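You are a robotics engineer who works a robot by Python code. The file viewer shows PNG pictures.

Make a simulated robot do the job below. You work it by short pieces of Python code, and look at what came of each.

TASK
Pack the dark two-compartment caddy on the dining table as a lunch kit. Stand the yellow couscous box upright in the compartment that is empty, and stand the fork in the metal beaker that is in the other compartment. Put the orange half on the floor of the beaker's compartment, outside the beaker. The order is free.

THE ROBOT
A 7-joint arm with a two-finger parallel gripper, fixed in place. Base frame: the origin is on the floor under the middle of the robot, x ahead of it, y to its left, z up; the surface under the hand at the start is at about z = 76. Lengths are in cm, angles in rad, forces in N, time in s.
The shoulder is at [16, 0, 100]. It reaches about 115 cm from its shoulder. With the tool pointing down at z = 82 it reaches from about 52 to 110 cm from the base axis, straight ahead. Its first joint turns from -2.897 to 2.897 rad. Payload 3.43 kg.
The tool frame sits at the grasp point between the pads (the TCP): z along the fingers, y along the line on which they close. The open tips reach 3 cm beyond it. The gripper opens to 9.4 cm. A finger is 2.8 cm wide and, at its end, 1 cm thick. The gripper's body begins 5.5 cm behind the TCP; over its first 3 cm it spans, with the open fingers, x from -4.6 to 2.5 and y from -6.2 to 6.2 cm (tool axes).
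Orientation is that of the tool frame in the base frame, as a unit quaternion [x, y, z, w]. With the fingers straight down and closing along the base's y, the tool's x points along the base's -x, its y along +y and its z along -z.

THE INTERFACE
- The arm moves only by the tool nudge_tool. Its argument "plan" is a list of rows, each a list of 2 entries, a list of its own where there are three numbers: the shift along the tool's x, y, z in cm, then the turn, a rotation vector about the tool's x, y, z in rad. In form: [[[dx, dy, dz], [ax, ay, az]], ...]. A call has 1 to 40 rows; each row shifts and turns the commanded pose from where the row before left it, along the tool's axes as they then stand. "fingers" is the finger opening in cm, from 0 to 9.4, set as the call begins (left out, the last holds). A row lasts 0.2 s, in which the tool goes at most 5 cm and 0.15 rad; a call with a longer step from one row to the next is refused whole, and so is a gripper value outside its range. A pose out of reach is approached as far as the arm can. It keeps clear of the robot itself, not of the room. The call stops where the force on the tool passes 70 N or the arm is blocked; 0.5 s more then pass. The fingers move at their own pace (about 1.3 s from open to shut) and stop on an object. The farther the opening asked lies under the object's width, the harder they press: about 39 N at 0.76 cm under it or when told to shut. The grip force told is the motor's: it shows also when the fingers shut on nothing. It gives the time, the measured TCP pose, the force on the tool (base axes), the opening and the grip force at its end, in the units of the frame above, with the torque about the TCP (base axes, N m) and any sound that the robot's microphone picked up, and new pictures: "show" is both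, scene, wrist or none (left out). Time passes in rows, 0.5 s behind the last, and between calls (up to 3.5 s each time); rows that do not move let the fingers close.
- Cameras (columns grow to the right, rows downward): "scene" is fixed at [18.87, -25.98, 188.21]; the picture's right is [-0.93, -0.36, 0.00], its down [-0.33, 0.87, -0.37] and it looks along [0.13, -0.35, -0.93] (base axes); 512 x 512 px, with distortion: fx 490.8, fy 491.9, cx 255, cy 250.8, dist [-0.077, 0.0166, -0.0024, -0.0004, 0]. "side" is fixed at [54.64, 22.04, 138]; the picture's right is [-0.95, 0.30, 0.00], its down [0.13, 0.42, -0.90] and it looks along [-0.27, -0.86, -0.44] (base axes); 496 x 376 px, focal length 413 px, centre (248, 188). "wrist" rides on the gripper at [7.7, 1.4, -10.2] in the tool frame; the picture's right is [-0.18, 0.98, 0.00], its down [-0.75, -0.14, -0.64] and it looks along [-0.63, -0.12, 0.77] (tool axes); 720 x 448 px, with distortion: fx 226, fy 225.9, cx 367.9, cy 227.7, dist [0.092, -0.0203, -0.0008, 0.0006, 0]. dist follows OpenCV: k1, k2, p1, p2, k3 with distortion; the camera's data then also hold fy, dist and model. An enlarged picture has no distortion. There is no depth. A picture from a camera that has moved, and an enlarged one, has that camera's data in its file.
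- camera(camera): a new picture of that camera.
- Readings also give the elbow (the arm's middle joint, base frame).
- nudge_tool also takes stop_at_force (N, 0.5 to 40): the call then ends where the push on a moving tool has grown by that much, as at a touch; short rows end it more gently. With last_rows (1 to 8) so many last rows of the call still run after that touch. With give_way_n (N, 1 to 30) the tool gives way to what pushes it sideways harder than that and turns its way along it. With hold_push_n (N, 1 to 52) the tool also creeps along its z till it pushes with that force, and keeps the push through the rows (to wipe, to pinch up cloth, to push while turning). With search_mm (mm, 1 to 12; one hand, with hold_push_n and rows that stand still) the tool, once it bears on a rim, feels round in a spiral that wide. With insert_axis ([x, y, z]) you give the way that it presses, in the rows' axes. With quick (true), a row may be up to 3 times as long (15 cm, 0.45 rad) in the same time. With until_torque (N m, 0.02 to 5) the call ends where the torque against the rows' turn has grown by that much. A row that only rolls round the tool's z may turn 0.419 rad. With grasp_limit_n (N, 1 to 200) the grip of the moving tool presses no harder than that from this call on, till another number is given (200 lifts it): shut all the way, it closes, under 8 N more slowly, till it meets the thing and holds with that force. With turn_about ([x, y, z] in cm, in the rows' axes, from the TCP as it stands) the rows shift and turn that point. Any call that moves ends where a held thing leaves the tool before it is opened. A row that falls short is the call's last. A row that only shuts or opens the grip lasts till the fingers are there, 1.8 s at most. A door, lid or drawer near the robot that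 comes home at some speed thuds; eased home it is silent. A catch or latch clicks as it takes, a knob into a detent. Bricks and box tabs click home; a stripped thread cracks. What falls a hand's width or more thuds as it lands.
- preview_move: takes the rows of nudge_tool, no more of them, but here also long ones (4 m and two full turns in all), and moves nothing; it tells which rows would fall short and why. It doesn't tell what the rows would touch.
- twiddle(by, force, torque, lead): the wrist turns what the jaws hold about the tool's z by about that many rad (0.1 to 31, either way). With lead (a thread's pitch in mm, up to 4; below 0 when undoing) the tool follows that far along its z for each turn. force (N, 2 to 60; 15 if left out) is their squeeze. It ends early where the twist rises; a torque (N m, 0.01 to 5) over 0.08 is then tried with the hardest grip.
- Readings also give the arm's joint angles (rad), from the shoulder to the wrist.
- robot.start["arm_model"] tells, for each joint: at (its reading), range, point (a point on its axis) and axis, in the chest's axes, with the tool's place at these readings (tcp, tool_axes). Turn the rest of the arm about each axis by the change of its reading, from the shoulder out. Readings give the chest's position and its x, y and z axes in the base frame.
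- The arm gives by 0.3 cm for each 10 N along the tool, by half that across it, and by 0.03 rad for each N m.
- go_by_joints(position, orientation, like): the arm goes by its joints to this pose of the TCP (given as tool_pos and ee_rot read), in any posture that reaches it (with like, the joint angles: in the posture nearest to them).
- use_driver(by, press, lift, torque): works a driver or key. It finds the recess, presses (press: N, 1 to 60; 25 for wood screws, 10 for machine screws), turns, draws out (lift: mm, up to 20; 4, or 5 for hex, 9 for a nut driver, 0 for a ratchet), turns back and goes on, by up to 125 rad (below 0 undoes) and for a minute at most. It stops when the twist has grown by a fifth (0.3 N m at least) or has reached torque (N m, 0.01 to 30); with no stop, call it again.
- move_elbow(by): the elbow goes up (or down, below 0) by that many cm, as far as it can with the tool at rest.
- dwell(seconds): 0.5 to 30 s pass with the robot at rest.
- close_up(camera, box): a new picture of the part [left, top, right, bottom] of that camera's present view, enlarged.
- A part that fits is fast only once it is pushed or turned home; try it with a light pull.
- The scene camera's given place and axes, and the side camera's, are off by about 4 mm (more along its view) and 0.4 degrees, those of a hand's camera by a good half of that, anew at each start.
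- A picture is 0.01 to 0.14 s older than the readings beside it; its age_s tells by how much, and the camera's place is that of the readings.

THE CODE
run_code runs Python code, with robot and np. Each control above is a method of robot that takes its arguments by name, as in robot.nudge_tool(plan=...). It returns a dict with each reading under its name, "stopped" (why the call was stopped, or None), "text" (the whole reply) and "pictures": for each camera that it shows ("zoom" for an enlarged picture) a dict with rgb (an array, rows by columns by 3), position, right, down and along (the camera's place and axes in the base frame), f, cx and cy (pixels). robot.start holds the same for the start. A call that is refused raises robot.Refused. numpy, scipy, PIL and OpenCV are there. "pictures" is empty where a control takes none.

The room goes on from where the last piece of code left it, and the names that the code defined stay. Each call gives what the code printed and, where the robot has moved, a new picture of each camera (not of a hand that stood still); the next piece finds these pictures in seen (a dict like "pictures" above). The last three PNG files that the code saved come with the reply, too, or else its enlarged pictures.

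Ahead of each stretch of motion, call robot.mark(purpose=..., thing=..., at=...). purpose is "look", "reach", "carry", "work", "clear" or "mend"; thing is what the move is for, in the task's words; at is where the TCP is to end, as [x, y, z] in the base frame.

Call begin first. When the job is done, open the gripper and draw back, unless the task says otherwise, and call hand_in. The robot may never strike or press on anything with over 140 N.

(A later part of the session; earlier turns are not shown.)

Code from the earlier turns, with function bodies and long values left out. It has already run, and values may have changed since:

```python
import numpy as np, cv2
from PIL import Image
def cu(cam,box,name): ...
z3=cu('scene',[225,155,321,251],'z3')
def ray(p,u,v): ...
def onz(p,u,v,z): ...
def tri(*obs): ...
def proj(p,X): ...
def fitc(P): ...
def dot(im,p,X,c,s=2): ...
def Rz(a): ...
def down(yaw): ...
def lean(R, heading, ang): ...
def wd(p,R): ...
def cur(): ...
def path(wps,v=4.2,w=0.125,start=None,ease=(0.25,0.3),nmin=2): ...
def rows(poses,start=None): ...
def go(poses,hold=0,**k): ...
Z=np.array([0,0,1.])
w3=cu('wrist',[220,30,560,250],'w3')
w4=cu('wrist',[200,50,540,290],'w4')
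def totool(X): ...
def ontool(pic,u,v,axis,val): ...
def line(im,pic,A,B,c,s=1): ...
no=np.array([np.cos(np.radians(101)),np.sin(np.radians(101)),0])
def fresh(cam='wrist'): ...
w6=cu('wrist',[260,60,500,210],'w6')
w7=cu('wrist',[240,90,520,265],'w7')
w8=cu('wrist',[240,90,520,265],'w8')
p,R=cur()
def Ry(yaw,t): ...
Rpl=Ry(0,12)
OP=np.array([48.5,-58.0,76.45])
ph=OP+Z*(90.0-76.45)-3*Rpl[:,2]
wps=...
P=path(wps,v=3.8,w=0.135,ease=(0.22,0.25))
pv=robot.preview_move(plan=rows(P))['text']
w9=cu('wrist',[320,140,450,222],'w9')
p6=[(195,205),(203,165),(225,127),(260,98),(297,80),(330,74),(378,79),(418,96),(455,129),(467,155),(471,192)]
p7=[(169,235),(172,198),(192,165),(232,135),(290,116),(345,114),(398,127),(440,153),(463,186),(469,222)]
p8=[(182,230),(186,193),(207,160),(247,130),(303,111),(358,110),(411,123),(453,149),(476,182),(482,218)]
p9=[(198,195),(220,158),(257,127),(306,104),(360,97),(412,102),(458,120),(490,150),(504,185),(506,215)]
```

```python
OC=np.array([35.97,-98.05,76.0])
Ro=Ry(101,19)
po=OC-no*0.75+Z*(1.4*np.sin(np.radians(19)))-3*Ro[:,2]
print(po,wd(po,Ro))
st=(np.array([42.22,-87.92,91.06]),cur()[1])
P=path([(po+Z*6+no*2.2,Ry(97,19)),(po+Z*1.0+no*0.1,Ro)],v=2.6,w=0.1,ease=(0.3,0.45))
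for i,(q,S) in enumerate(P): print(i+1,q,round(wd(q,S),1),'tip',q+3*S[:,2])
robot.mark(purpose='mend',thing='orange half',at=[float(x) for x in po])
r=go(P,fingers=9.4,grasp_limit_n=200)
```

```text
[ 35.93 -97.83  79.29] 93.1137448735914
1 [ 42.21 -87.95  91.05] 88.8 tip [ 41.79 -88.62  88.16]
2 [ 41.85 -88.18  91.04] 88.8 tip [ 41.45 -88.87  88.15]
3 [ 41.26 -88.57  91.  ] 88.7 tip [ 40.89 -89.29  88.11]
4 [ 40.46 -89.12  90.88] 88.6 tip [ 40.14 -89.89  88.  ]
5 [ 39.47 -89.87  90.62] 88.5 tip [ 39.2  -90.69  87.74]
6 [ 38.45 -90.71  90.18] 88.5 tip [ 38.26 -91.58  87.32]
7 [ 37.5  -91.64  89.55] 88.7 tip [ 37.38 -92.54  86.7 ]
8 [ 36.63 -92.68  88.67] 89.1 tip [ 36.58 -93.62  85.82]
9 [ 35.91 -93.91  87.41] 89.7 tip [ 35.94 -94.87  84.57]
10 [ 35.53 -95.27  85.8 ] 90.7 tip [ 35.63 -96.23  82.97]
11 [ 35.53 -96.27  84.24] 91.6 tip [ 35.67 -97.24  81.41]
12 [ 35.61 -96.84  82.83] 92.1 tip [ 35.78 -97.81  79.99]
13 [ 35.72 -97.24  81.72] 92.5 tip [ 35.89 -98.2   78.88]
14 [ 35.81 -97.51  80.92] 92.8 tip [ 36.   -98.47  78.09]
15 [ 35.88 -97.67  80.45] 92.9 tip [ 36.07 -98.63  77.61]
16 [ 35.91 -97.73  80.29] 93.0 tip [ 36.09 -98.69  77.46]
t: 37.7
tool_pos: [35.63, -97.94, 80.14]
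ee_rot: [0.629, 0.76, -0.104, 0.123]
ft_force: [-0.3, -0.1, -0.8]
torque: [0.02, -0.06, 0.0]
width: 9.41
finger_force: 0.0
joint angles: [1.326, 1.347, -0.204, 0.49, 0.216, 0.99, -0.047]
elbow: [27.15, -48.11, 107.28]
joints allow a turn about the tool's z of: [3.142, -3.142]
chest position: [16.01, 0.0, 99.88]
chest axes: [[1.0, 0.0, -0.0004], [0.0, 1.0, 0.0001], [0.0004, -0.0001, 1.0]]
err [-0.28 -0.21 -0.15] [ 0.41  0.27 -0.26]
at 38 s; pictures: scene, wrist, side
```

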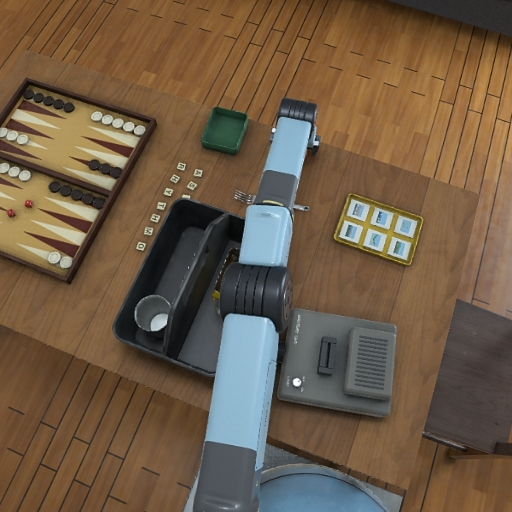

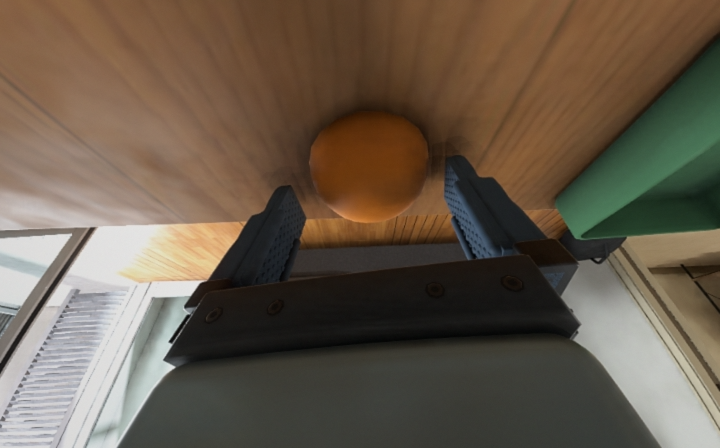

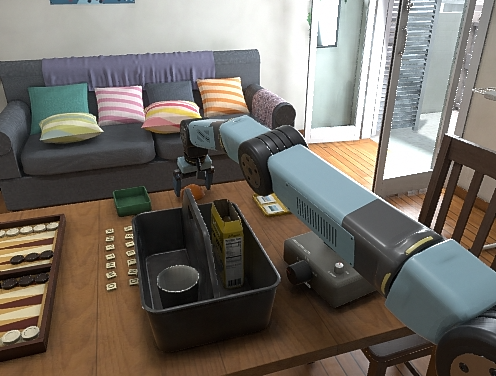

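```python
p,R=cur()
tgt=np.array([po[0]-0.12,po[1]-0.02,po[2]])
poses=[(p+(tgt-p)*k/4,Ro) for k in range(1,5)]+[(tgt-Z*0.15*k,Ro) for k in range(1,5)]
r=go(poses,stop_at_force=3)
p,R=cur();print('low corner',p+R@np.array([1.4,4.9,3]),p+R@np.array([1.4,-4.9,3]))
w11=cu('wrist',[240,90,520,265],'w11')
s13=cu('side',[160,150,240,211],'s13')
```

```text
t: 39.7
tool_pos: [35.78, -97.76, 79.33]
ee_rot: [0.626, 0.762, -0.103, 0.129]
ft_force: [-0.6, 0.1, 1.6]
torque: [-0.02, 0.12, -0.02]
width: 9.41
finger_force: 0.4
joint angles: [1.325, 1.342, -0.195, 0.524, 0.222, 0.955, -0.061]
elbow: [27.39, -48.35, 106.89]
joints allow a turn about the tool's z of: [3.142, -3.142]
chest position: [16.01, 0.01, 99.88]
chest axes: [[1.0, 0.0, -0.0004], [0.0, 1.0, 0.0], [0.0004, 0.0, 1.0]]
stopped in row 8: the force on the tool changed by as much as was asked; the commanded pose now lies on the row's line, as far along as the tool got
err [-0.03  0.09  0.64] [ 0.05 -0.26  0.24]
low corner [ 40.53 -96.46  76.06] [ 30.92 -98.37  76.02]
w11 (450, 720, 3) {'position': array([ 35.11, -86.86,  86.63]), 'right': array([1.  , 0.02, 0.06]), 'down': array([-0.04, -0.52,  0.85]), 'along': array([ 0.05, -0.85, -0.52]), 'f': 595.6, 'cx': 331.0, 'cy': 351.9, 'age_s': 0.049}
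s13 (376, 496, 3) {'position': array([ 54.64,  22.04, 138.  ]), 'right': array([-0.95,  0.3 ,  0.  ]), 'down': array([ 0.13,  0.42, -0.9 ]), 'along': array([-0.27, -0.86, -0.44]), 'f': 2546.6, 'cx': 543.9, 'cy': 234.2, 'age_s': 0.051}
at 40 s; pictures: scene, wrist, side, w11.png, s13.png
```

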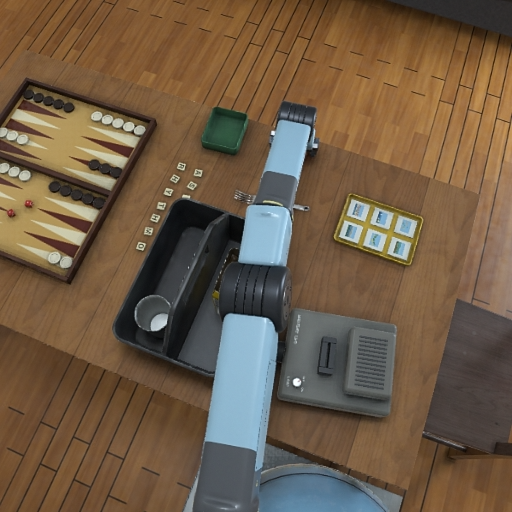

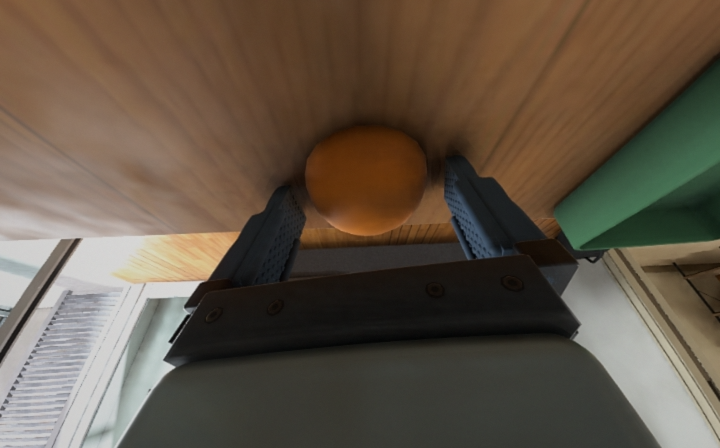

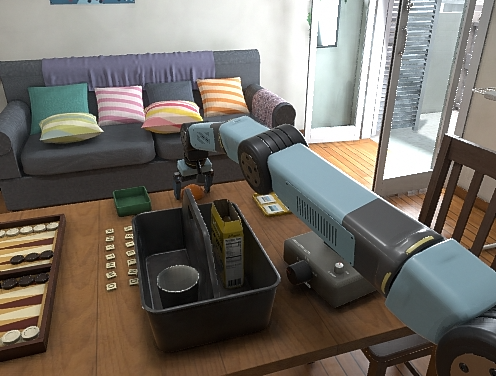

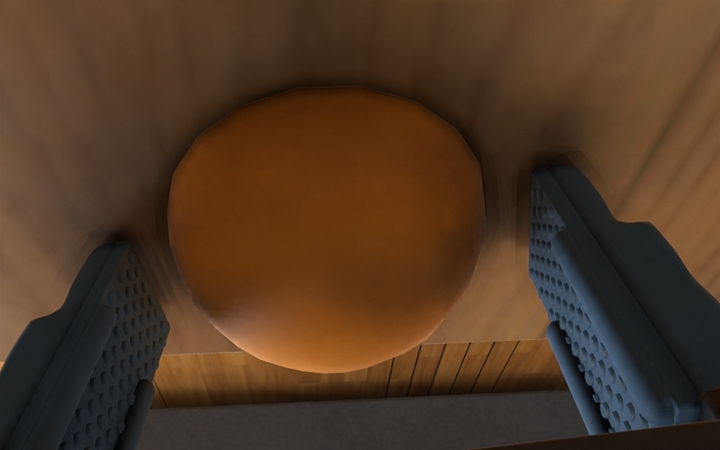

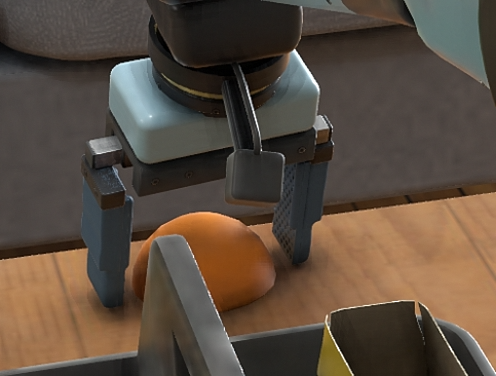

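```python
r=go([],hold=1,fingers=0,grasp_limit_n=32)
w12=cu('wrist',[240,90,520,265],'w12')
```

```text
t: 40.9
tool_pos: [35.74, -97.78, 79.32]
ee_rot: [0.626, 0.762, -0.106, 0.129]
ft_force: [0.1, -0.3, 2.0]
mean force: [-0.09, 0.23, 1.72]
torque: [-0.04, 0.14, -0.04]
width: 7.37
finger_force: 31.0
joint angles: [1.323, 1.339, -0.197, 0.532, 0.222, 0.946, -0.061]
elbow: [27.21, -47.82, 107.6]
joints allow a turn about the tool's z of: [3.142, -3.142]
chest position: [16.01, 0.0, 99.88]
chest axes: [[1.0, 0.0, -0.0004], [0.0, 1.0, 0.0], [0.0004, 0.0, 1.0]]
w12 (450, 720, 3) {'position': array([ 35.13, -86.98,  86.52]), 'right': array([1.  , 0.02, 0.06]), 'down': array([-0.04, -0.52,  0.85]), 'along': array([ 0.05, -0.85, -0.52]), 'f': 595.6, 'cx': 331.0, 'cy': 351.9, 'age_s': 0.044}
at 41 s; pictures: scene, wrist, side, w12.png
```

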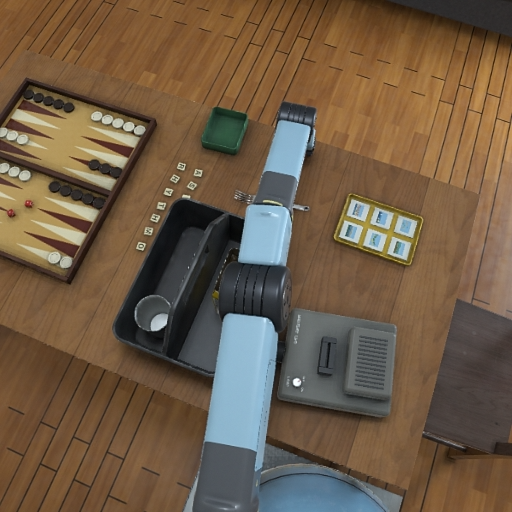

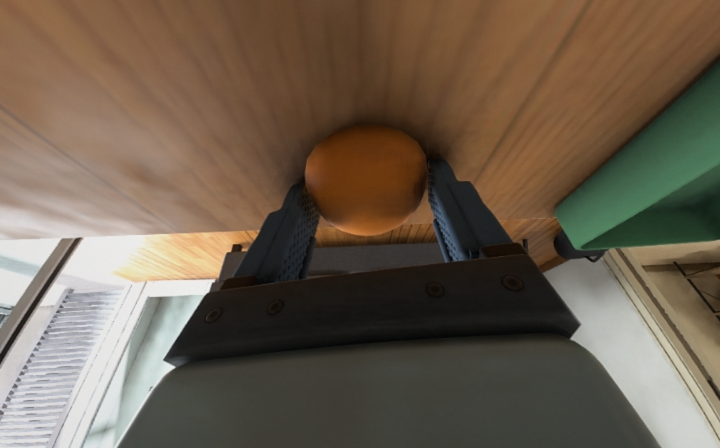

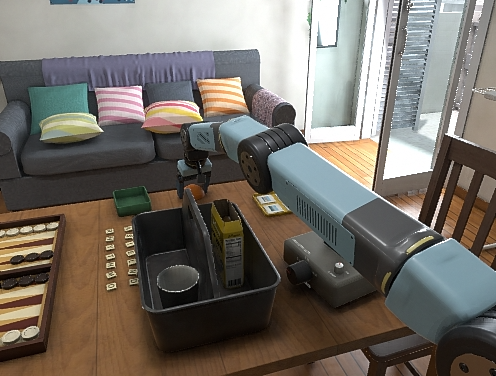

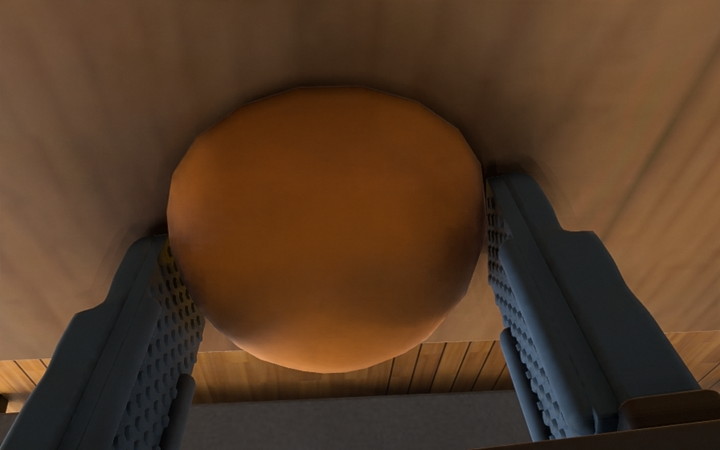

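```python
p,R=cur()
robot.mark(purpose='carry',thing='orange half',at=[49.1,-58,80])
r=go(path([(p+Z*1.6+no*0.4,R)],v=0.45,ease=(0.5,0.3)),hold=2)
w13=cu('wrist',[240,90,520,265],'w13')
s14=cu('side',[160,150,240,211],'s14')
```

```text
t: 42.8
tool_pos: [35.72, -97.4, 80.86]
ee_rot: [0.626, 0.762, -0.105, 0.129]
ft_force: [-0.3, 0.5, -0.6]
mean force: [0.35, 0.03, -0.76]
torque: [0.0, -0.01, 0.02]
width: 7.37
finger_force: 30.1
joint angles: [1.319, 1.302, -0.195, 0.576, 0.222, 0.941, -0.066]
elbow: [27.4, -47.81, 108.91]
joints allow a turn about the tool's z of: [3.142, -3.142]
chest position: [16.01, 0.0, 99.88]
chest axes: [[1.0, 0.0, -0.0004], [0.0, 1.0, 0.0001], [0.0004, -0.0001, 1.0]]
err [ 0.06 -0.01 -0.06] [ 0.09 -0.07  0.01]
w13 (450, 720, 3) {'position': array([ 35.01, -86.63,  87.97]), 'right': array([1.  , 0.02, 0.06]), 'down': array([-0.04, -0.52,  0.85]), 'along': array([ 0.05, -0.85, -0.52]), 'f': 595.6, 'cx': 331.0, 'cy': 351.9, 'age_s': 0.04}
s14 (376, 496, 3) {'position': array([ 54.64,  22.04, 138.  ]), 'right': array([-0.95,  0.3 ,  0.  ]), 'down': array([ 0.13,  0.42, -0.9 ]), 'along': array([-0.27, -0.86, -0.44]), 'f': 2546.6, 'cx': 543.9, 'cy': 234.2, 'age_s': 0.042}
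at 43 s; pictures: scene, wrist, side, w13.png, s14.png
```

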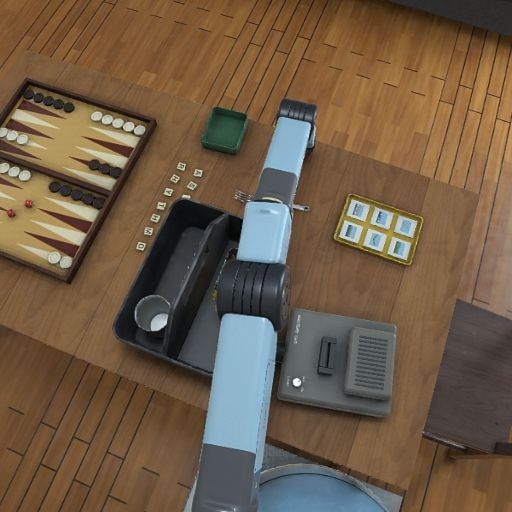

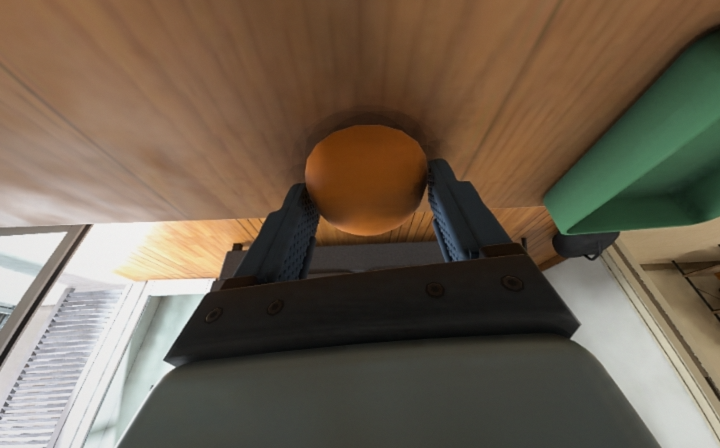

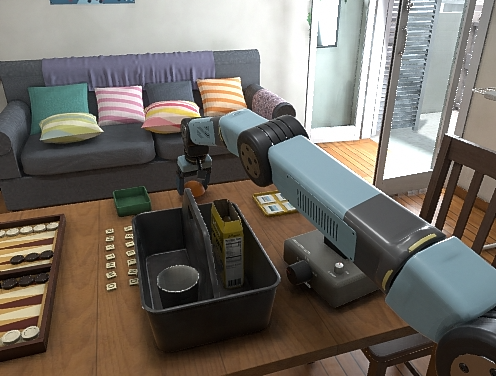

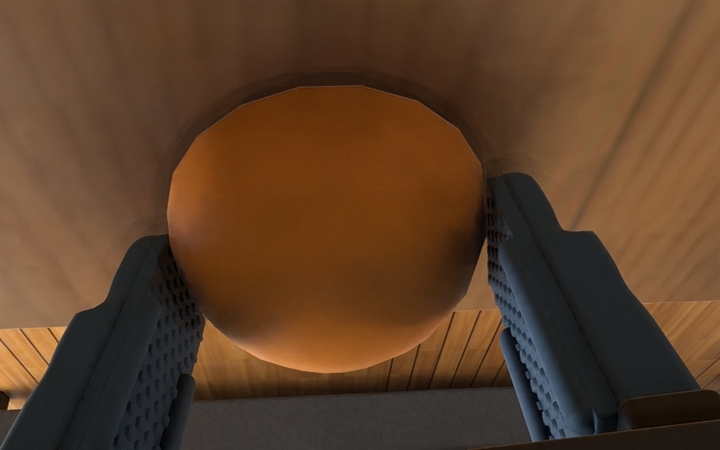

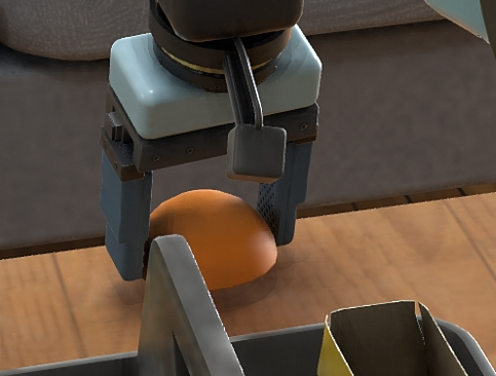

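```python
p,R=cur()
oo=R.T@(OC-np.array([35.74,-97.78,79.32]));print('orange base centre in tool',oo)
Rpl=Ry(0,15)
OP=np.array([48.6,-58.0,76.4])
ph=OP+Z*(89.0-76.4)-Rpl@oo
wps=[((36.6,-95.3,84.3),Ry(93,18.5)),((40,-90.5,88.3),Ry(68,18)),((46.3,-80,93),Ry(26,16)),((49.0,-68,93.6),Ry(3,15)),(ph,Rpl)]
P=path(wps,v=3.2,w=0.115,ease=(0.25,0.28))
for q,S in P: print(q,round(wd(q,S),1),'orange',q+S@oo)
pv=robot.preview_move(plan=rows(P))['text'];print(pv)
if 'every row' in pv:
    r=go(P)
```

```text
orange base centre in tool [0.8  0.17 3.24]
[ 35.76 -97.28  81.07] 92.5 orange [ 35.99 -97.55  77.75]
[ 35.89 -96.93  81.71] 92.2 orange [ 36.11 -97.2   78.39]
[ 36.12 -96.34  82.75] 91.8 orange [ 36.33 -96.61  79.43]
[ 36.51 -95.49  84.07] 91.2 orange [ 36.69 -95.75  80.75]
[ 37.05 -94.51  85.15] 90.6 orange [ 37.21 -94.78  81.82]
[ 37.76 -93.47  86.15] 90.1 orange [ 37.9  -93.75  82.83]
[ 38.64 -92.34  87.07] 89.6 orange [ 38.74 -92.63  83.75]
[ 39.57 -91.12  87.91] 89.1 orange [ 39.65 -91.41  84.58]
[ 40.53 -89.72  88.8 ] 88.7 orange [ 40.59 -90.    85.47]
[ 41.52 -88.34  89.7 ] 88.3 orange [ 41.56 -88.61  86.37]
[ 42.52 -86.95  90.56] 88.1 orange [ 42.54 -87.21  87.23]
[ 43.52 -85.47  91.37] 87.8 orange [ 43.52 -85.72  88.04]
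[ 44.51 -83.85  92.08] 87.5 orange [ 44.5  -84.08  88.75]
[ 45.47 -82.    92.65] 86.9 orange [ 45.44 -82.21  89.32]
[ 46.37 -79.8   93.02] 86.0 orange [ 46.33 -80.01  89.69]
[ 47.22 -77.32  93.24] 84.8 orange [ 47.17 -77.51  89.91]
[ 48.02 -74.51  93.41] 83.3 orange [ 47.97 -74.7   90.08]
[ 48.68 -71.43  93.54] 81.4 orange [ 48.63 -71.61  90.21]
[ 49.   -68.31  93.6 ] 79.1 orange [ 48.94 -68.48  90.27]
[ 48.99 -65.5   93.5 ] 76.8 orange [ 48.93 -65.67  90.17]
[ 48.96 -63.13  93.25] 74.8 orange [ 48.9  -63.3   89.92]
[ 48.9  -61.21  92.96] 73.2 orange [ 48.83 -61.38  89.63]
[ 48.82 -59.72  92.7 ] 71.9 orange [ 48.75 -59.89  89.37]
[ 48.74 -58.67  92.5 ] 70.9 orange [ 48.67 -58.84  89.17]
[ 48.69 -58.04  92.38] 70.4 orange [ 48.62 -58.21  89.04]
[ 48.67 -57.83  92.33] 70.2 orange [ 48.6 -58.   89. ]
every row is in reach
t: 48.4
tool_pos: [48.73, -57.54, 92.34]
ee_rot: [0.992, -0.002, -0.129, -0.001]
ft_force: [-0.3, -0.2, -0.9]
torque: [0.03, -0.01, 0.03]
width: 7.37
finger_force: 29.8
joint angles: [0.471, 0.768, -0.778, 1.653, 0.325, 1.038, 1.84]
elbow: [47.49, -19.44, 133.3]
joints allow a turn about the tool's z of: [1.745, -5.934]
chest position: [16.03, 0.0, 99.87]
chest axes: [[1.0, 0.0, -0.0006], [0.0, 1.0, 0.0001], [0.0006, -0.0001, 1.0]]
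err [0.06 0.29 0.01] [ 0.08 -0.18 -0.24]
at 48 s; pictures: scene, wrist, side
```

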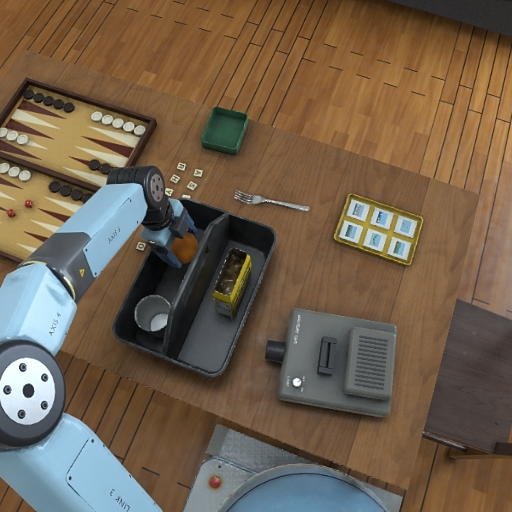

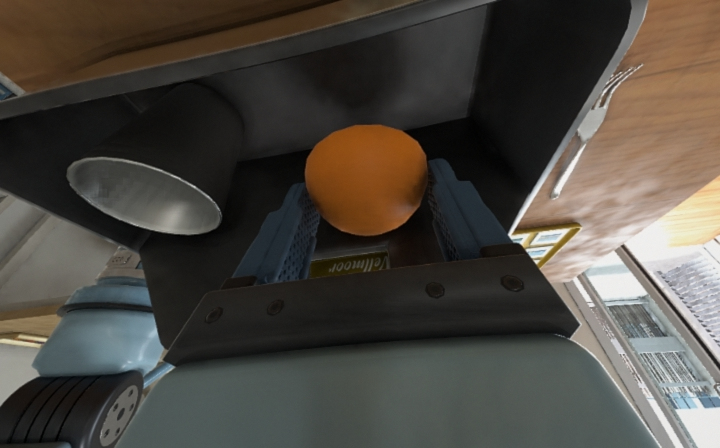

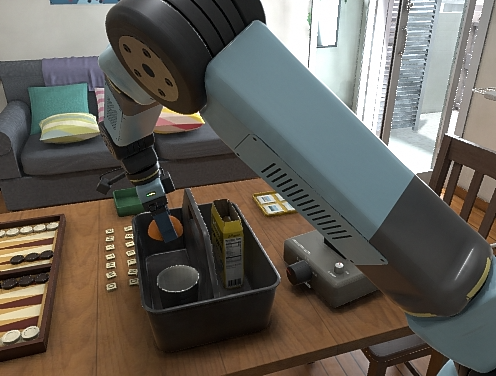

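```python
wE=seen['wrist']
w14=cu('wrist',[0,0,400,250],'w14')
Image.fromarray(np.clip((w14['rgb']/255.)**0.6*255,0,255).astype(np.uint8)).save('w14.png')
print('outer rim out',[onz(wE,u,v,87.4) for u,v in[(100,78),(250,46),(400,8)]])
print('outer rim in',[onz(wE,u,v,87.4) for u,v in[(100,96),(250,65),(400,28)]])
print('divider foot',[onz(wE,u,v,76.4) for u,v in[(245,160),(300,150),(460,120)]])
print('far wall',[onz(wE,u,v,87.4) for u,v in[(585,110),(520,212)]])
for z in (86.8,87.1,87.4): print('beaker',z,fitc([onz(wE,u,v,z) for u,v in[(67,175),(75,161),(100,156),(150,167),(200,191),(221,214),(213,230),(185,234),(130,221),(85,198)]]))
s15=cu('side',[85,130,245,290],'s15')
z7=cu('scene',[120,160,260,300],'z7')
```

```text
w14 (450, 720, 3) {'position': array([ 58.8 , -58.97, 100.3 ]), 'right': array([-0.18, -0.98,  0.05]), 'down': array([-0.56,  0.14,  0.81]), 'along': array([-0.81,  0.12, -0.58]), 'f': 432.2, 'cx': 652.2, 'cy': 407.3, 'age_s': 0.034}
outer rim out [array([ 55.71, -46.27,  87.4 ]), array([ 55.72, -53.69,  87.4 ]), array([ 55.69, -60.32,  87.4 ])]
outer rim in [array([ 55.05, -45.43,  87.4 ]), array([ 55.09, -53.26,  87.4 ]), array([ 55.09, -60.28,  87.4 ])]
divider foot [array([ 43.22, -41.89,  76.4 ]), array([ 43.29, -48.92,  76.4 ]), array([ 43.03, -67.4 ,  76.4 ])]
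far wall [array([ 49.17, -70.36,  87.4 ]), array([ 39.85, -70.19,  87.4 ])]
beaker 86.8 (array([ 47.5 , -40.11]), np.float64(4.37), array([ 0.08,  0.09,  0.1 , -0.13, -0.13,  0.03,  0.12,  0.08, -0.23,
       -0.02]))
beaker 87.1 (array([ 47.75, -40.53]), np.float64(4.27), array([ 0.08,  0.09,  0.1 , -0.13, -0.13,  0.03,  0.12,  0.08, -0.22,
       -0.02]))
beaker 87.4 (array([ 48.  , -40.94]), np.float64(4.18), array([ 0.08,  0.08,  0.1 , -0.13, -0.13,  0.03,  0.12,  0.07, -0.22,
       -0.02]))
s15 (376, 496, 3) {'position': array([ 54.64,  22.04, 138.  ]), 'right': array([-0.95,  0.3 ,  0.  ]), 'down': array([ 0.13,  0.42, -0.9 ]), 'along': array([-0.27, -0.86, -0.44]), 'f': 970.9, 'cx': 443.0, 'cy': 136.3, 'age_s': 0.036}
z7 (512, 512, 3) {'position': array([ 18.87, -25.98, 188.21]), 'right': array([-0.93, -0.36,  0.  ]), 'down': array([-0.33,  0.87, -0.37]), 'along': array([ 0.13, -0.35, -0.93]), 'f': 1782.8, 'cx': 493.8, 'cy': 331.4, 'age_s': 0.024}
at 48 s; pictures: w14.png, s15.png, z7.png
```

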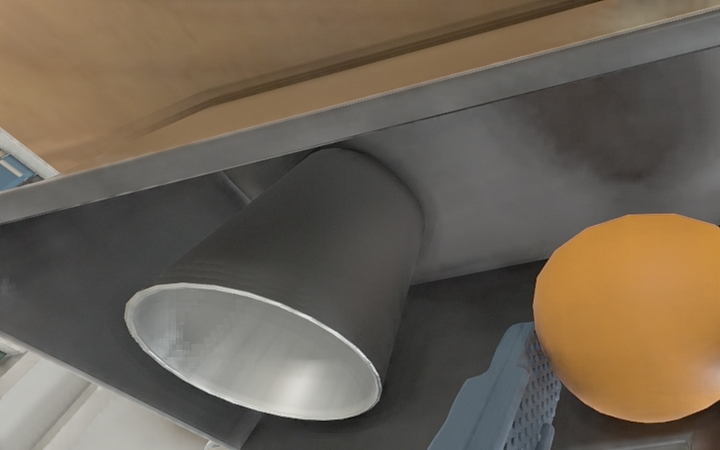

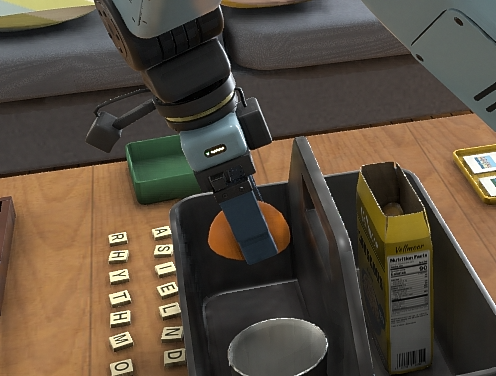

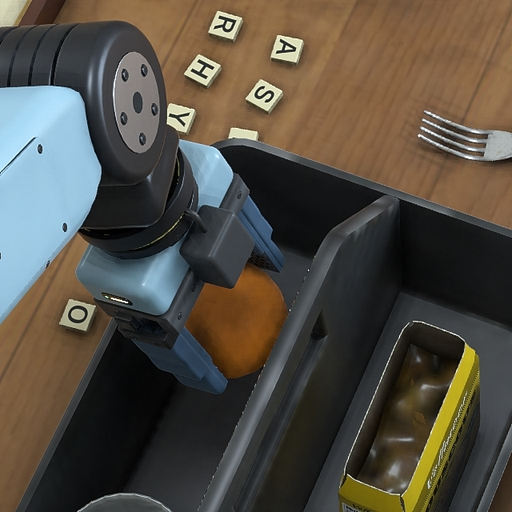

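```python
OP=np.array([48.45,-57.8,76.4])
pe=OP+Z*0.27-Rpl@oo
robot.mark(purpose='carry',thing='orange half',at=[float(x) for x in pe])
r=go(path([(pe+Z*1.7,Rpl)],v=2.0,ease=(0.35,0.5)))
if r['stopped'] is None and abs(r['ft_force'][2]+0.8)<2:
    p,R=cur()
    r=go([(p-Z*0.22*k,R) for k in range(1,12)],stop_at_force=3)
p,R=cur();print('orange base',p+R@oo)
```

```text
t: 50.5
tool_pos: [48.41, -57.87, 81.69]
ee_rot: [0.992, 0.003, -0.129, 0.003]
ft_force: [0.2, -0.8, -0.6]
torque: [-0.02, -0.01, -0.02]
width: 7.37
finger_force: 29.4
joint angles: [0.518, 0.894, -0.705, 1.691, 0.403, 0.871, 1.805]
elbow: [50.18, -22.68, 128.84]
joints allow a turn about the tool's z of: [1.745, -5.934]
chest position: [16.03, 0.0, 99.87]
chest axes: [[1.0, 0.0, -0.0006], [0.0, 1.0, 0.0001], [0.0006, -0.0001, 1.0]]
err [-0.11 -0.24 -0.01] [-0.3  -0.18  0.39]
t: 53.2
tool_pos: [48.52, -57.93, 79.72]
ee_rot: [0.991, 0.002, -0.13, 0.002]
ft_force: [0.0, -1.4, 0.1]
torque: [0.03, 0.0, -0.04]
width: 7.37
finger_force: 30.2
joint angles: [0.525, 0.922, -0.693, 1.688, 0.417, 0.85, 1.805]
elbow: [50.79, -23.33, 127.7]
joints allow a turn about the tool's z of: [1.745, -5.934]
chest position: [16.03, 0.0, 99.87]
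chest axes: [[1.0, 0.0, -0.0006], [0.0, 1.0, 0.0001], [0.0006, -0.0001, 1.0]]
stopped in row 11: the force on the tool changed by as much as was asked; the commanded pose now lies on the row's line, as far along as the tool got
err [ 0.11 -0.06  0.45] [ 0.1   0.13 -0.13]
orange base [ 48.46 -58.11  76.39]
at 53 s; pictures: scene, wrist, side
```

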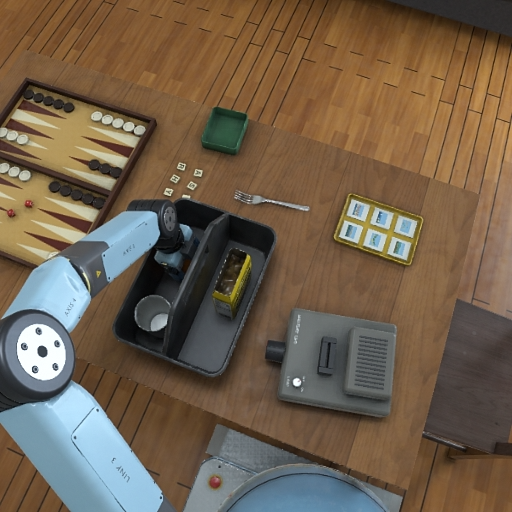

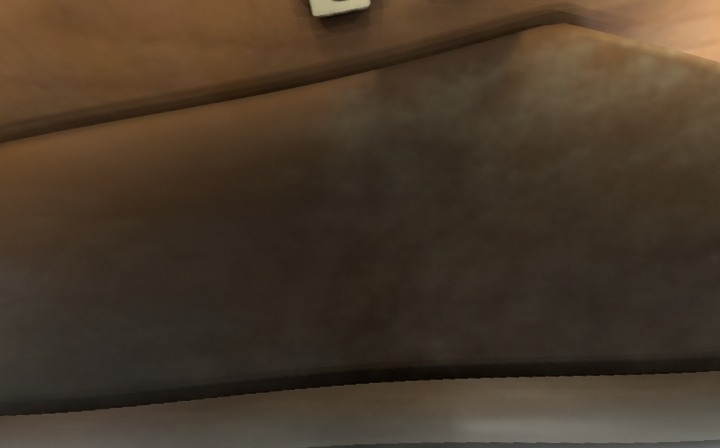

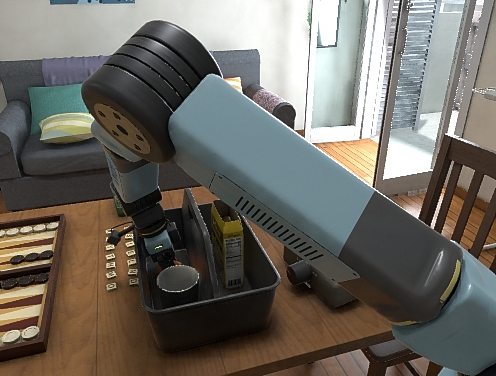

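```python
p,R=cur()
up=np.array([p[0]+0.5,p[1]-1.0,93.0])
robot.mark(purpose='clear',thing='orange half',at=[float(x) for x in up])
r=go([(p,R)]*3+path([(p+Z*6,R),(up,Ry(0,13))],v=3.2,ease=(0.45,0.35)),fingers=8.8,grasp_limit_n=200)
wF=r['pictures'].get('wrist') if r['pictures'] else None
wF=fresh()
w15=cu('wrist',[520,20,720,250],'w15')
w16=cu('wrist',[40,30,520,330],'w16')
Image.fromarray(np.clip((w16['rgb']/255.)**0.6*255,0,255).astype(np.uint8)).save('w16.png')
```

```text
t: 56.1
tool_pos: [48.91, -58.97, 93.08]
ee_rot: [0.993, 0.001, -0.114, -0.002]
ft_force: [0.0, 0.5, -0.4]
torque: [0.04, -0.01, 0.01]
width: 8.79
finger_force: 0.0
joint angles: [0.496, 0.77, -0.775, 1.618, 0.349, 1.056, 1.812]
elbow: [46.82, -20.19, 133.63]
joints allow a turn about the tool's z of: [1.745, -5.76]
chest position: [16.02, 0.01, 99.87]
chest axes: [[1.0, 0.0, -0.0005], [0.0, 1.0, 0.0], [0.0005, 0.0, 1.0]]
err [-0.11 -0.04  0.08] [0.24 0.1  0.09]
no readings dict_keys(['stopped', 'text', 'taken', 'pictures'])
w15 (450, 720, 3) {'position': array([ 58.84, -60.37, 101.27]), 'right': array([-0.18, -0.98,  0.04]), 'down': array([-0.59,  0.14,  0.8 ]), 'along': array([-0.79,  0.12, -0.6 ]), 'f': 475.6, 'cx': -1.9, 'cy': 404.5, 'age_s': 0.04}
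w16 (450, 720, 3) {'position': array([ 58.84, -60.37, 101.27]), 'right': array([-0.18, -0.98,  0.04]), 'down': array([-0.59,  0.14,  0.8 ]), 'along': array([-0.79,  0.12, -0.6 ]), 'f': 356.0, 'cx': 480.0, 'cy': 293.0, 'age_s': 0.04}
at 56 s; pictures: scene, wrist, side, w15.png, w16.png
```

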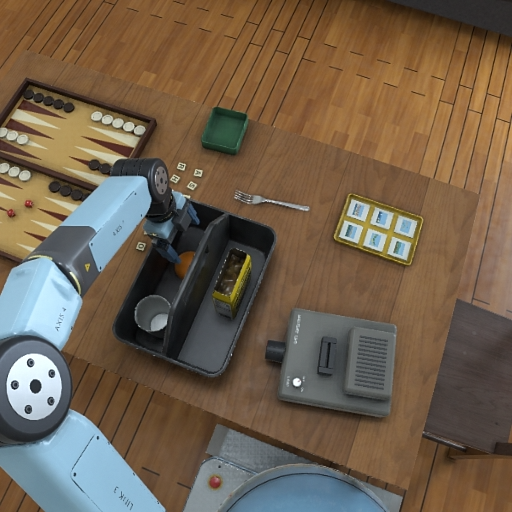

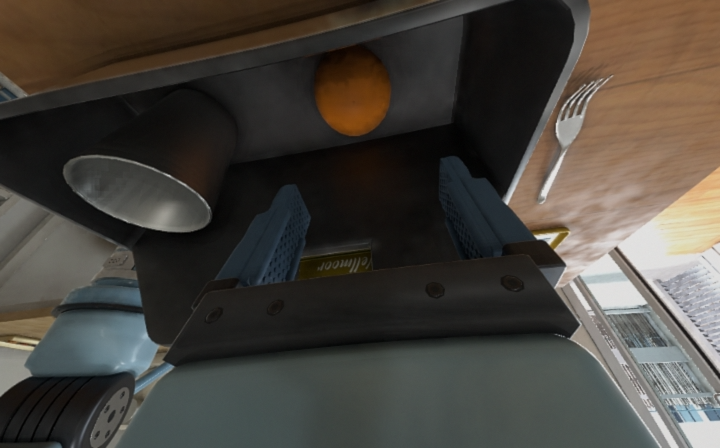

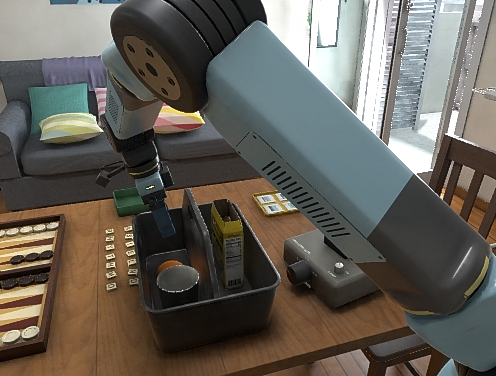

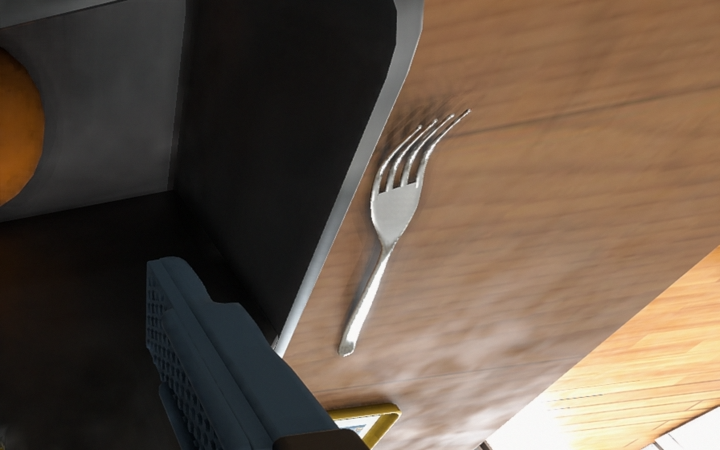

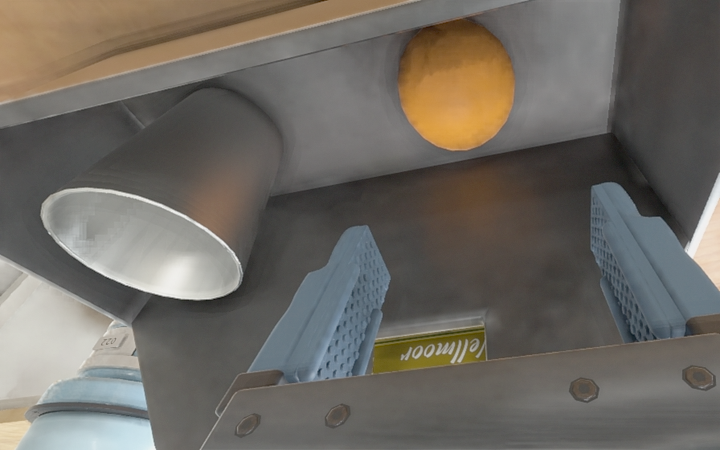

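```python
print('end',tri((w15,345,357),(w4,610,254),(w3,598,253),(z3,450,286)),tri((w15,345,357),(w4,610,254)))
print('tine far',tri((w15,469,109),(z3,57,188)),'tine near',tri((w15,421,126),(z3,50,223)))
print('headA',tri((w15,422,181),(z3,158,216)),'headB',tri((w15,372,195),(z3,146,259)))
print('neck',tri((w15,386,252),(z3,218,241)))
# centre line: intersect wrist rays with the scene's centre line
def nearest(pa,ua,va,pb,poly):
    best=None
    for i in range(len(poly)-1):
        for t in np.linspace(0,1,60):
            u,v=np.array(poly[i])*(1-t)+np.array(poly[i+1])*t
            X,e=tri((pa,ua,va),(pb,u,v))
            if best is None or e[0]<best[1][0]: best=(X,e)
    return best
cl=[(218,241),(260,250),(300,259),(350,269),(400,279),(448,286)]
for u,v in [(386,252),(379,272),(370,294),(361,315),(352,336),(347,351)]: print('w15',nearest(w15,u,v,z3,cl))
for u,v in [(608,262),(602,290),(596,330),(589,370)]: print('w4',nearest(w4,u,v,z3,cl))
rim=[(41,210),(50,194),(80,187),(130,196),(190,221),(232,252),(243,277),(230,294),(198,299),(150,292),(90,266),(52,236)]
for z in (87,87.3,87.6,87.9,88.2): print(z,fitc([onz(w16,u,v,z) for u,v in rim])[:2])
print('base',fitc([onz(w16,u,v,76.4) for u,v in [(197,90),(215,87),(245,97),(270,120),(282,145)]]))
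z8=cu('scene',[232,180,316,222],'z8')
```

```text
end (array([ 25.94, -83.19,  76.59]), [0.42, 0.18, 0.21, 0.12]) (array([ 26.01, -83.28,  76.54]), [0.3, 0.3])
tine far (array([ 45.21, -81.32,  77.36]), [0.23, 0.23]) tine near (array([ 44.82, -79.45,  77.33]), [0.22, 0.22])
headA (array([ 40.46, -82.52,  75.56]), [0.22, 0.22]) headB (array([ 40.13, -80.07,  75.57]), [0.17, 0.17])
neck (array([ 36.97, -81.45,  77.09]), [0.15, 0.15])
w15 (array([ 36.97, -81.45,  77.09]), [0.15, 0.15])
w15 (array([ 36.7 , -80.64,  78.46]), [0.04, 0.04])
w15 (array([ 35.27, -80.61,  78.79]), [0.0, 0.0])
w15 (array([ 33.34, -80.89,  78.7 ]), [0.0, 0.0])
w15 (array([ 31.02, -81.33,  78.45]), [0.0, 0.0])
w15 (array([ 29.68, -81.42,  78.66]), [0.0, 0.0])
w4 (array([ 26.25, -83.04,  76.72]), [0.0, 0.0])
w4 (array([ 28.12, -82.66,  76.71]), [0.0, 0.0])
w4 (array([ 30.85, -82.08,  77.05]), [0.01, 0.01])
w4 (array([ 33.91, -81.49,  77.42]), [0.0, 0.0])
87 (array([ 47.85, -40.55]), np.float64(4.28))
87.3 (array([ 48.08, -40.97]), np.float64(4.19))
87.6 (array([ 48.31, -41.38]), np.float64(4.1))
87.9 (array([ 48.54, -41.8 ]), np.float64(4.01))
88.2 (array([ 48.77, -42.22]), np.float64(3.92))
base (array([ 48.78, -41.95]), np.float64(2.97), array([-0.02,  0.02,  0.03, -0.06,  0.03]))
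z8 (512, 512, 3) {'position': array([ 18.87, -25.98, 188.21]), 'right': array([-0.93, -0.36,  0.  ]), 'down': array([-0.33,  0.87, -0.37]), 'along': array([ 0.13, -0.35, -0.93]), 'f': 2985.4, 'cx': 139.9, 'cy': 558.6, 'age_s': 0.03}
at 56 s; pictures: z8.png
```

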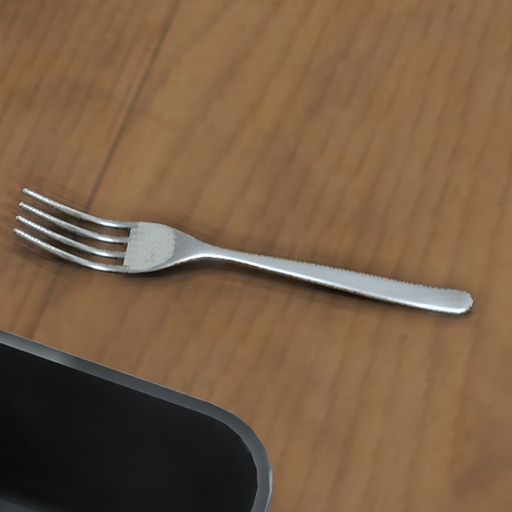

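```python
fy=7.8;fd=np.array([np.cos(np.radians(fy)),np.sin(np.radians(fy)),0])
Rf=Ry(fy,-45)
G=np.array([31.0,-82.3,76.0])
pf=G+Z*0.1-Rf@np.array([-1.4,0,3])
pfpre=pf+Z*3.6-fd*1.6
print(pf,pfpre)
wps=[((47.3,-68,94.5),Ry(1,4)),((40,-78,93.2),Ry(4,-18)),((31,-82,88),Ry(7,-38)),(pfpre,Rf)]
P=path(wps,v=4.0,w=0.13,ease=(0.25,0.3))
for q,S in P: print(q,round(wd(q,S),1),'tip',q+3*S[:,2],'wrist',q-20.5*S[:,2])
print(robot.preview_move(plan=rows(P))['text'])
P2=path([(pf+Z*8,Rf),((42,-72,104),Ry(4,0)),((52,-52,108),Ry(0,45)),((53,-42.3,105),Ry(0,50)),((54,-42.3,92),Ry(0,62))],start=(pf,Rf),v=9,w=0.25)
print(len(P2),robot.preview_move(plan=rows(P[1::2]+[(pf,Rf)]+P2))['text'])
```

```text
[ 29.88 -82.45  79.21] [ 28.29 -82.67  82.81]
[ 48.9  -59.52  93.22] 71.5 tip [ 48.24 -59.51  90.29] wrist [ 53.42 -59.58 113.21]
[ 48.79 -61.15  93.6 ] 72.7 tip [ 48.19 -61.14  90.66] wrist [ 52.89 -61.18 113.68]
[ 48.37 -63.86  94.13] 74.4 tip [ 47.9  -63.86  91.16] wrist [ 51.59 -63.85 114.37]
[ 47.45 -67.48  94.49] 76.5 tip [ 47.2  -67.49  91.5 ] wrist [ 49.14 -67.46 114.92]
[ 45.96 -71.07  94.38] 78.4 tip [ 46.02 -71.07  91.38] wrist [ 45.59 -71.09 114.88]
[ 43.79 -74.28  94.02] 79.7 tip [ 44.19 -74.26  91.05] wrist [ 41.04 -74.42 114.34]
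[ 41.2  -77.03  93.49] 80.9 tip [ 41.97 -76.98  90.59] wrist [ 35.95 -77.37 113.3 ]
[ 38.31 -79.05  92.64] 81.8 tip [ 39.43 -78.96  89.86] wrist [ 30.64 -79.66 111.64]
[ 35.08 -80.57  91.09] 82.5 tip [ 36.53 -80.42  88.47] wrist [ 25.18 -81.55 109.01]
[ 32.03 -81.68  88.99] 83.3 tip [ 33.76 -81.48  86.55] wrist [ 20.18 -83.07 105.66]
[ 29.97 -82.3   86.59] 84.0 tip [ 31.9  -82.05  84.31] wrist [ 16.75 -83.99 102.16]
[ 28.94 -82.57  84.53] 84.4 tip [ 30.97 -82.29  82.35] wrist [ 15.03 -84.42  99.48]
[ 28.44 -82.65  83.24] 84.6 tip [ 30.53 -82.37  81.11] wrist [ 14.18 -84.6   97.85]
[ 28.29 -82.67  82.81] 84.7 tip [ 30.4  -82.38  80.69] wrist [ 13.93 -84.64  97.31]
every row is in reach
15 every row is in reach
at 56 s; pictures: scene, wrist, side
```

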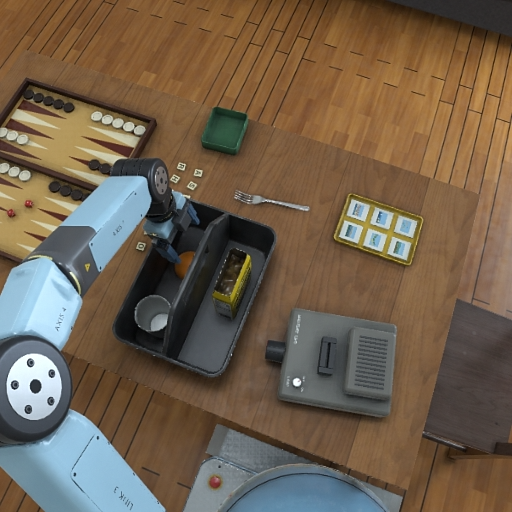

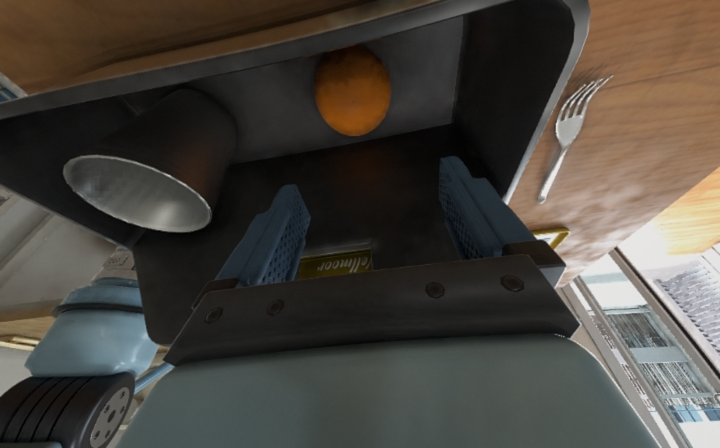

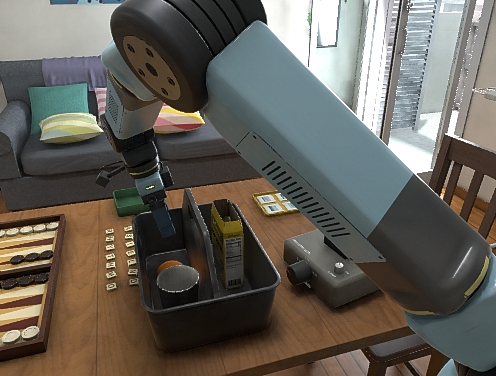

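```python
robot.mark(purpose='reach',thing='fork',at=[float(x) for x in pf])
r=go(P,fingers=3.4)
wG=fresh()
w17=cu('wrist',[230,30,490,300],'w17')
z9=cu('scene',[225,150,345,270],'z9')
```

```text
t: 59.3
tool_pos: [28.3, -82.75, 82.81]
ee_rot: [0.922, 0.061, 0.382, -0.022]
ft_force: [-0.4, 0.5, -0.6]
torque: [0.0, -0.01, 0.0]
width: 3.46
finger_force: 0.1
joint angles: [1.489, 1.091, -0.215, 1.11, 1.009, 1.326, 0.941]
elbow: [18.78, -46.22, 119.42]
joints allow a turn about the tool's z of: [2.094, -4.887]
chest position: [16.05, -0.03, 99.9]
chest axes: [[1.0, 0.0, -0.0003], [0.0, 1.0, 0.0001], [0.0003, -0.0001, 1.0]]
err [ 0.01 -0.08 -0.  ] [-0.34 -0.03 -0.37]
no readings dict_keys(['stopped', 'text', 'taken', 'pictures'])
w17 (450, 720, 3) {'position': array([ 26.8 , -84.07,  95.51]), 'right': array([ 0.  , -0.99, -0.12]), 'down': array([-1.  ,  0.01, -0.08]), 'along': array([ 0.08,  0.12, -0.99]), 'f': 392.6, 'cx': 372.8, 'cy': 325.3, 'age_s': 0.044}
z9 (512, 512, 3) {'position': array([ 18.87, -25.98, 188.21]), 'right': array([-0.93, -0.36,  0.  ]), 'down': array([-0.33,  0.87, -0.37]), 'along': array([ 0.13, -0.35, -0.93]), 'f': 2085.3, 'cx': 127.7, 'cy': 429.6, 'age_s': 0.034}
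at 59 s; pictures: scene, wrist, side, w17.png, z9.png
```

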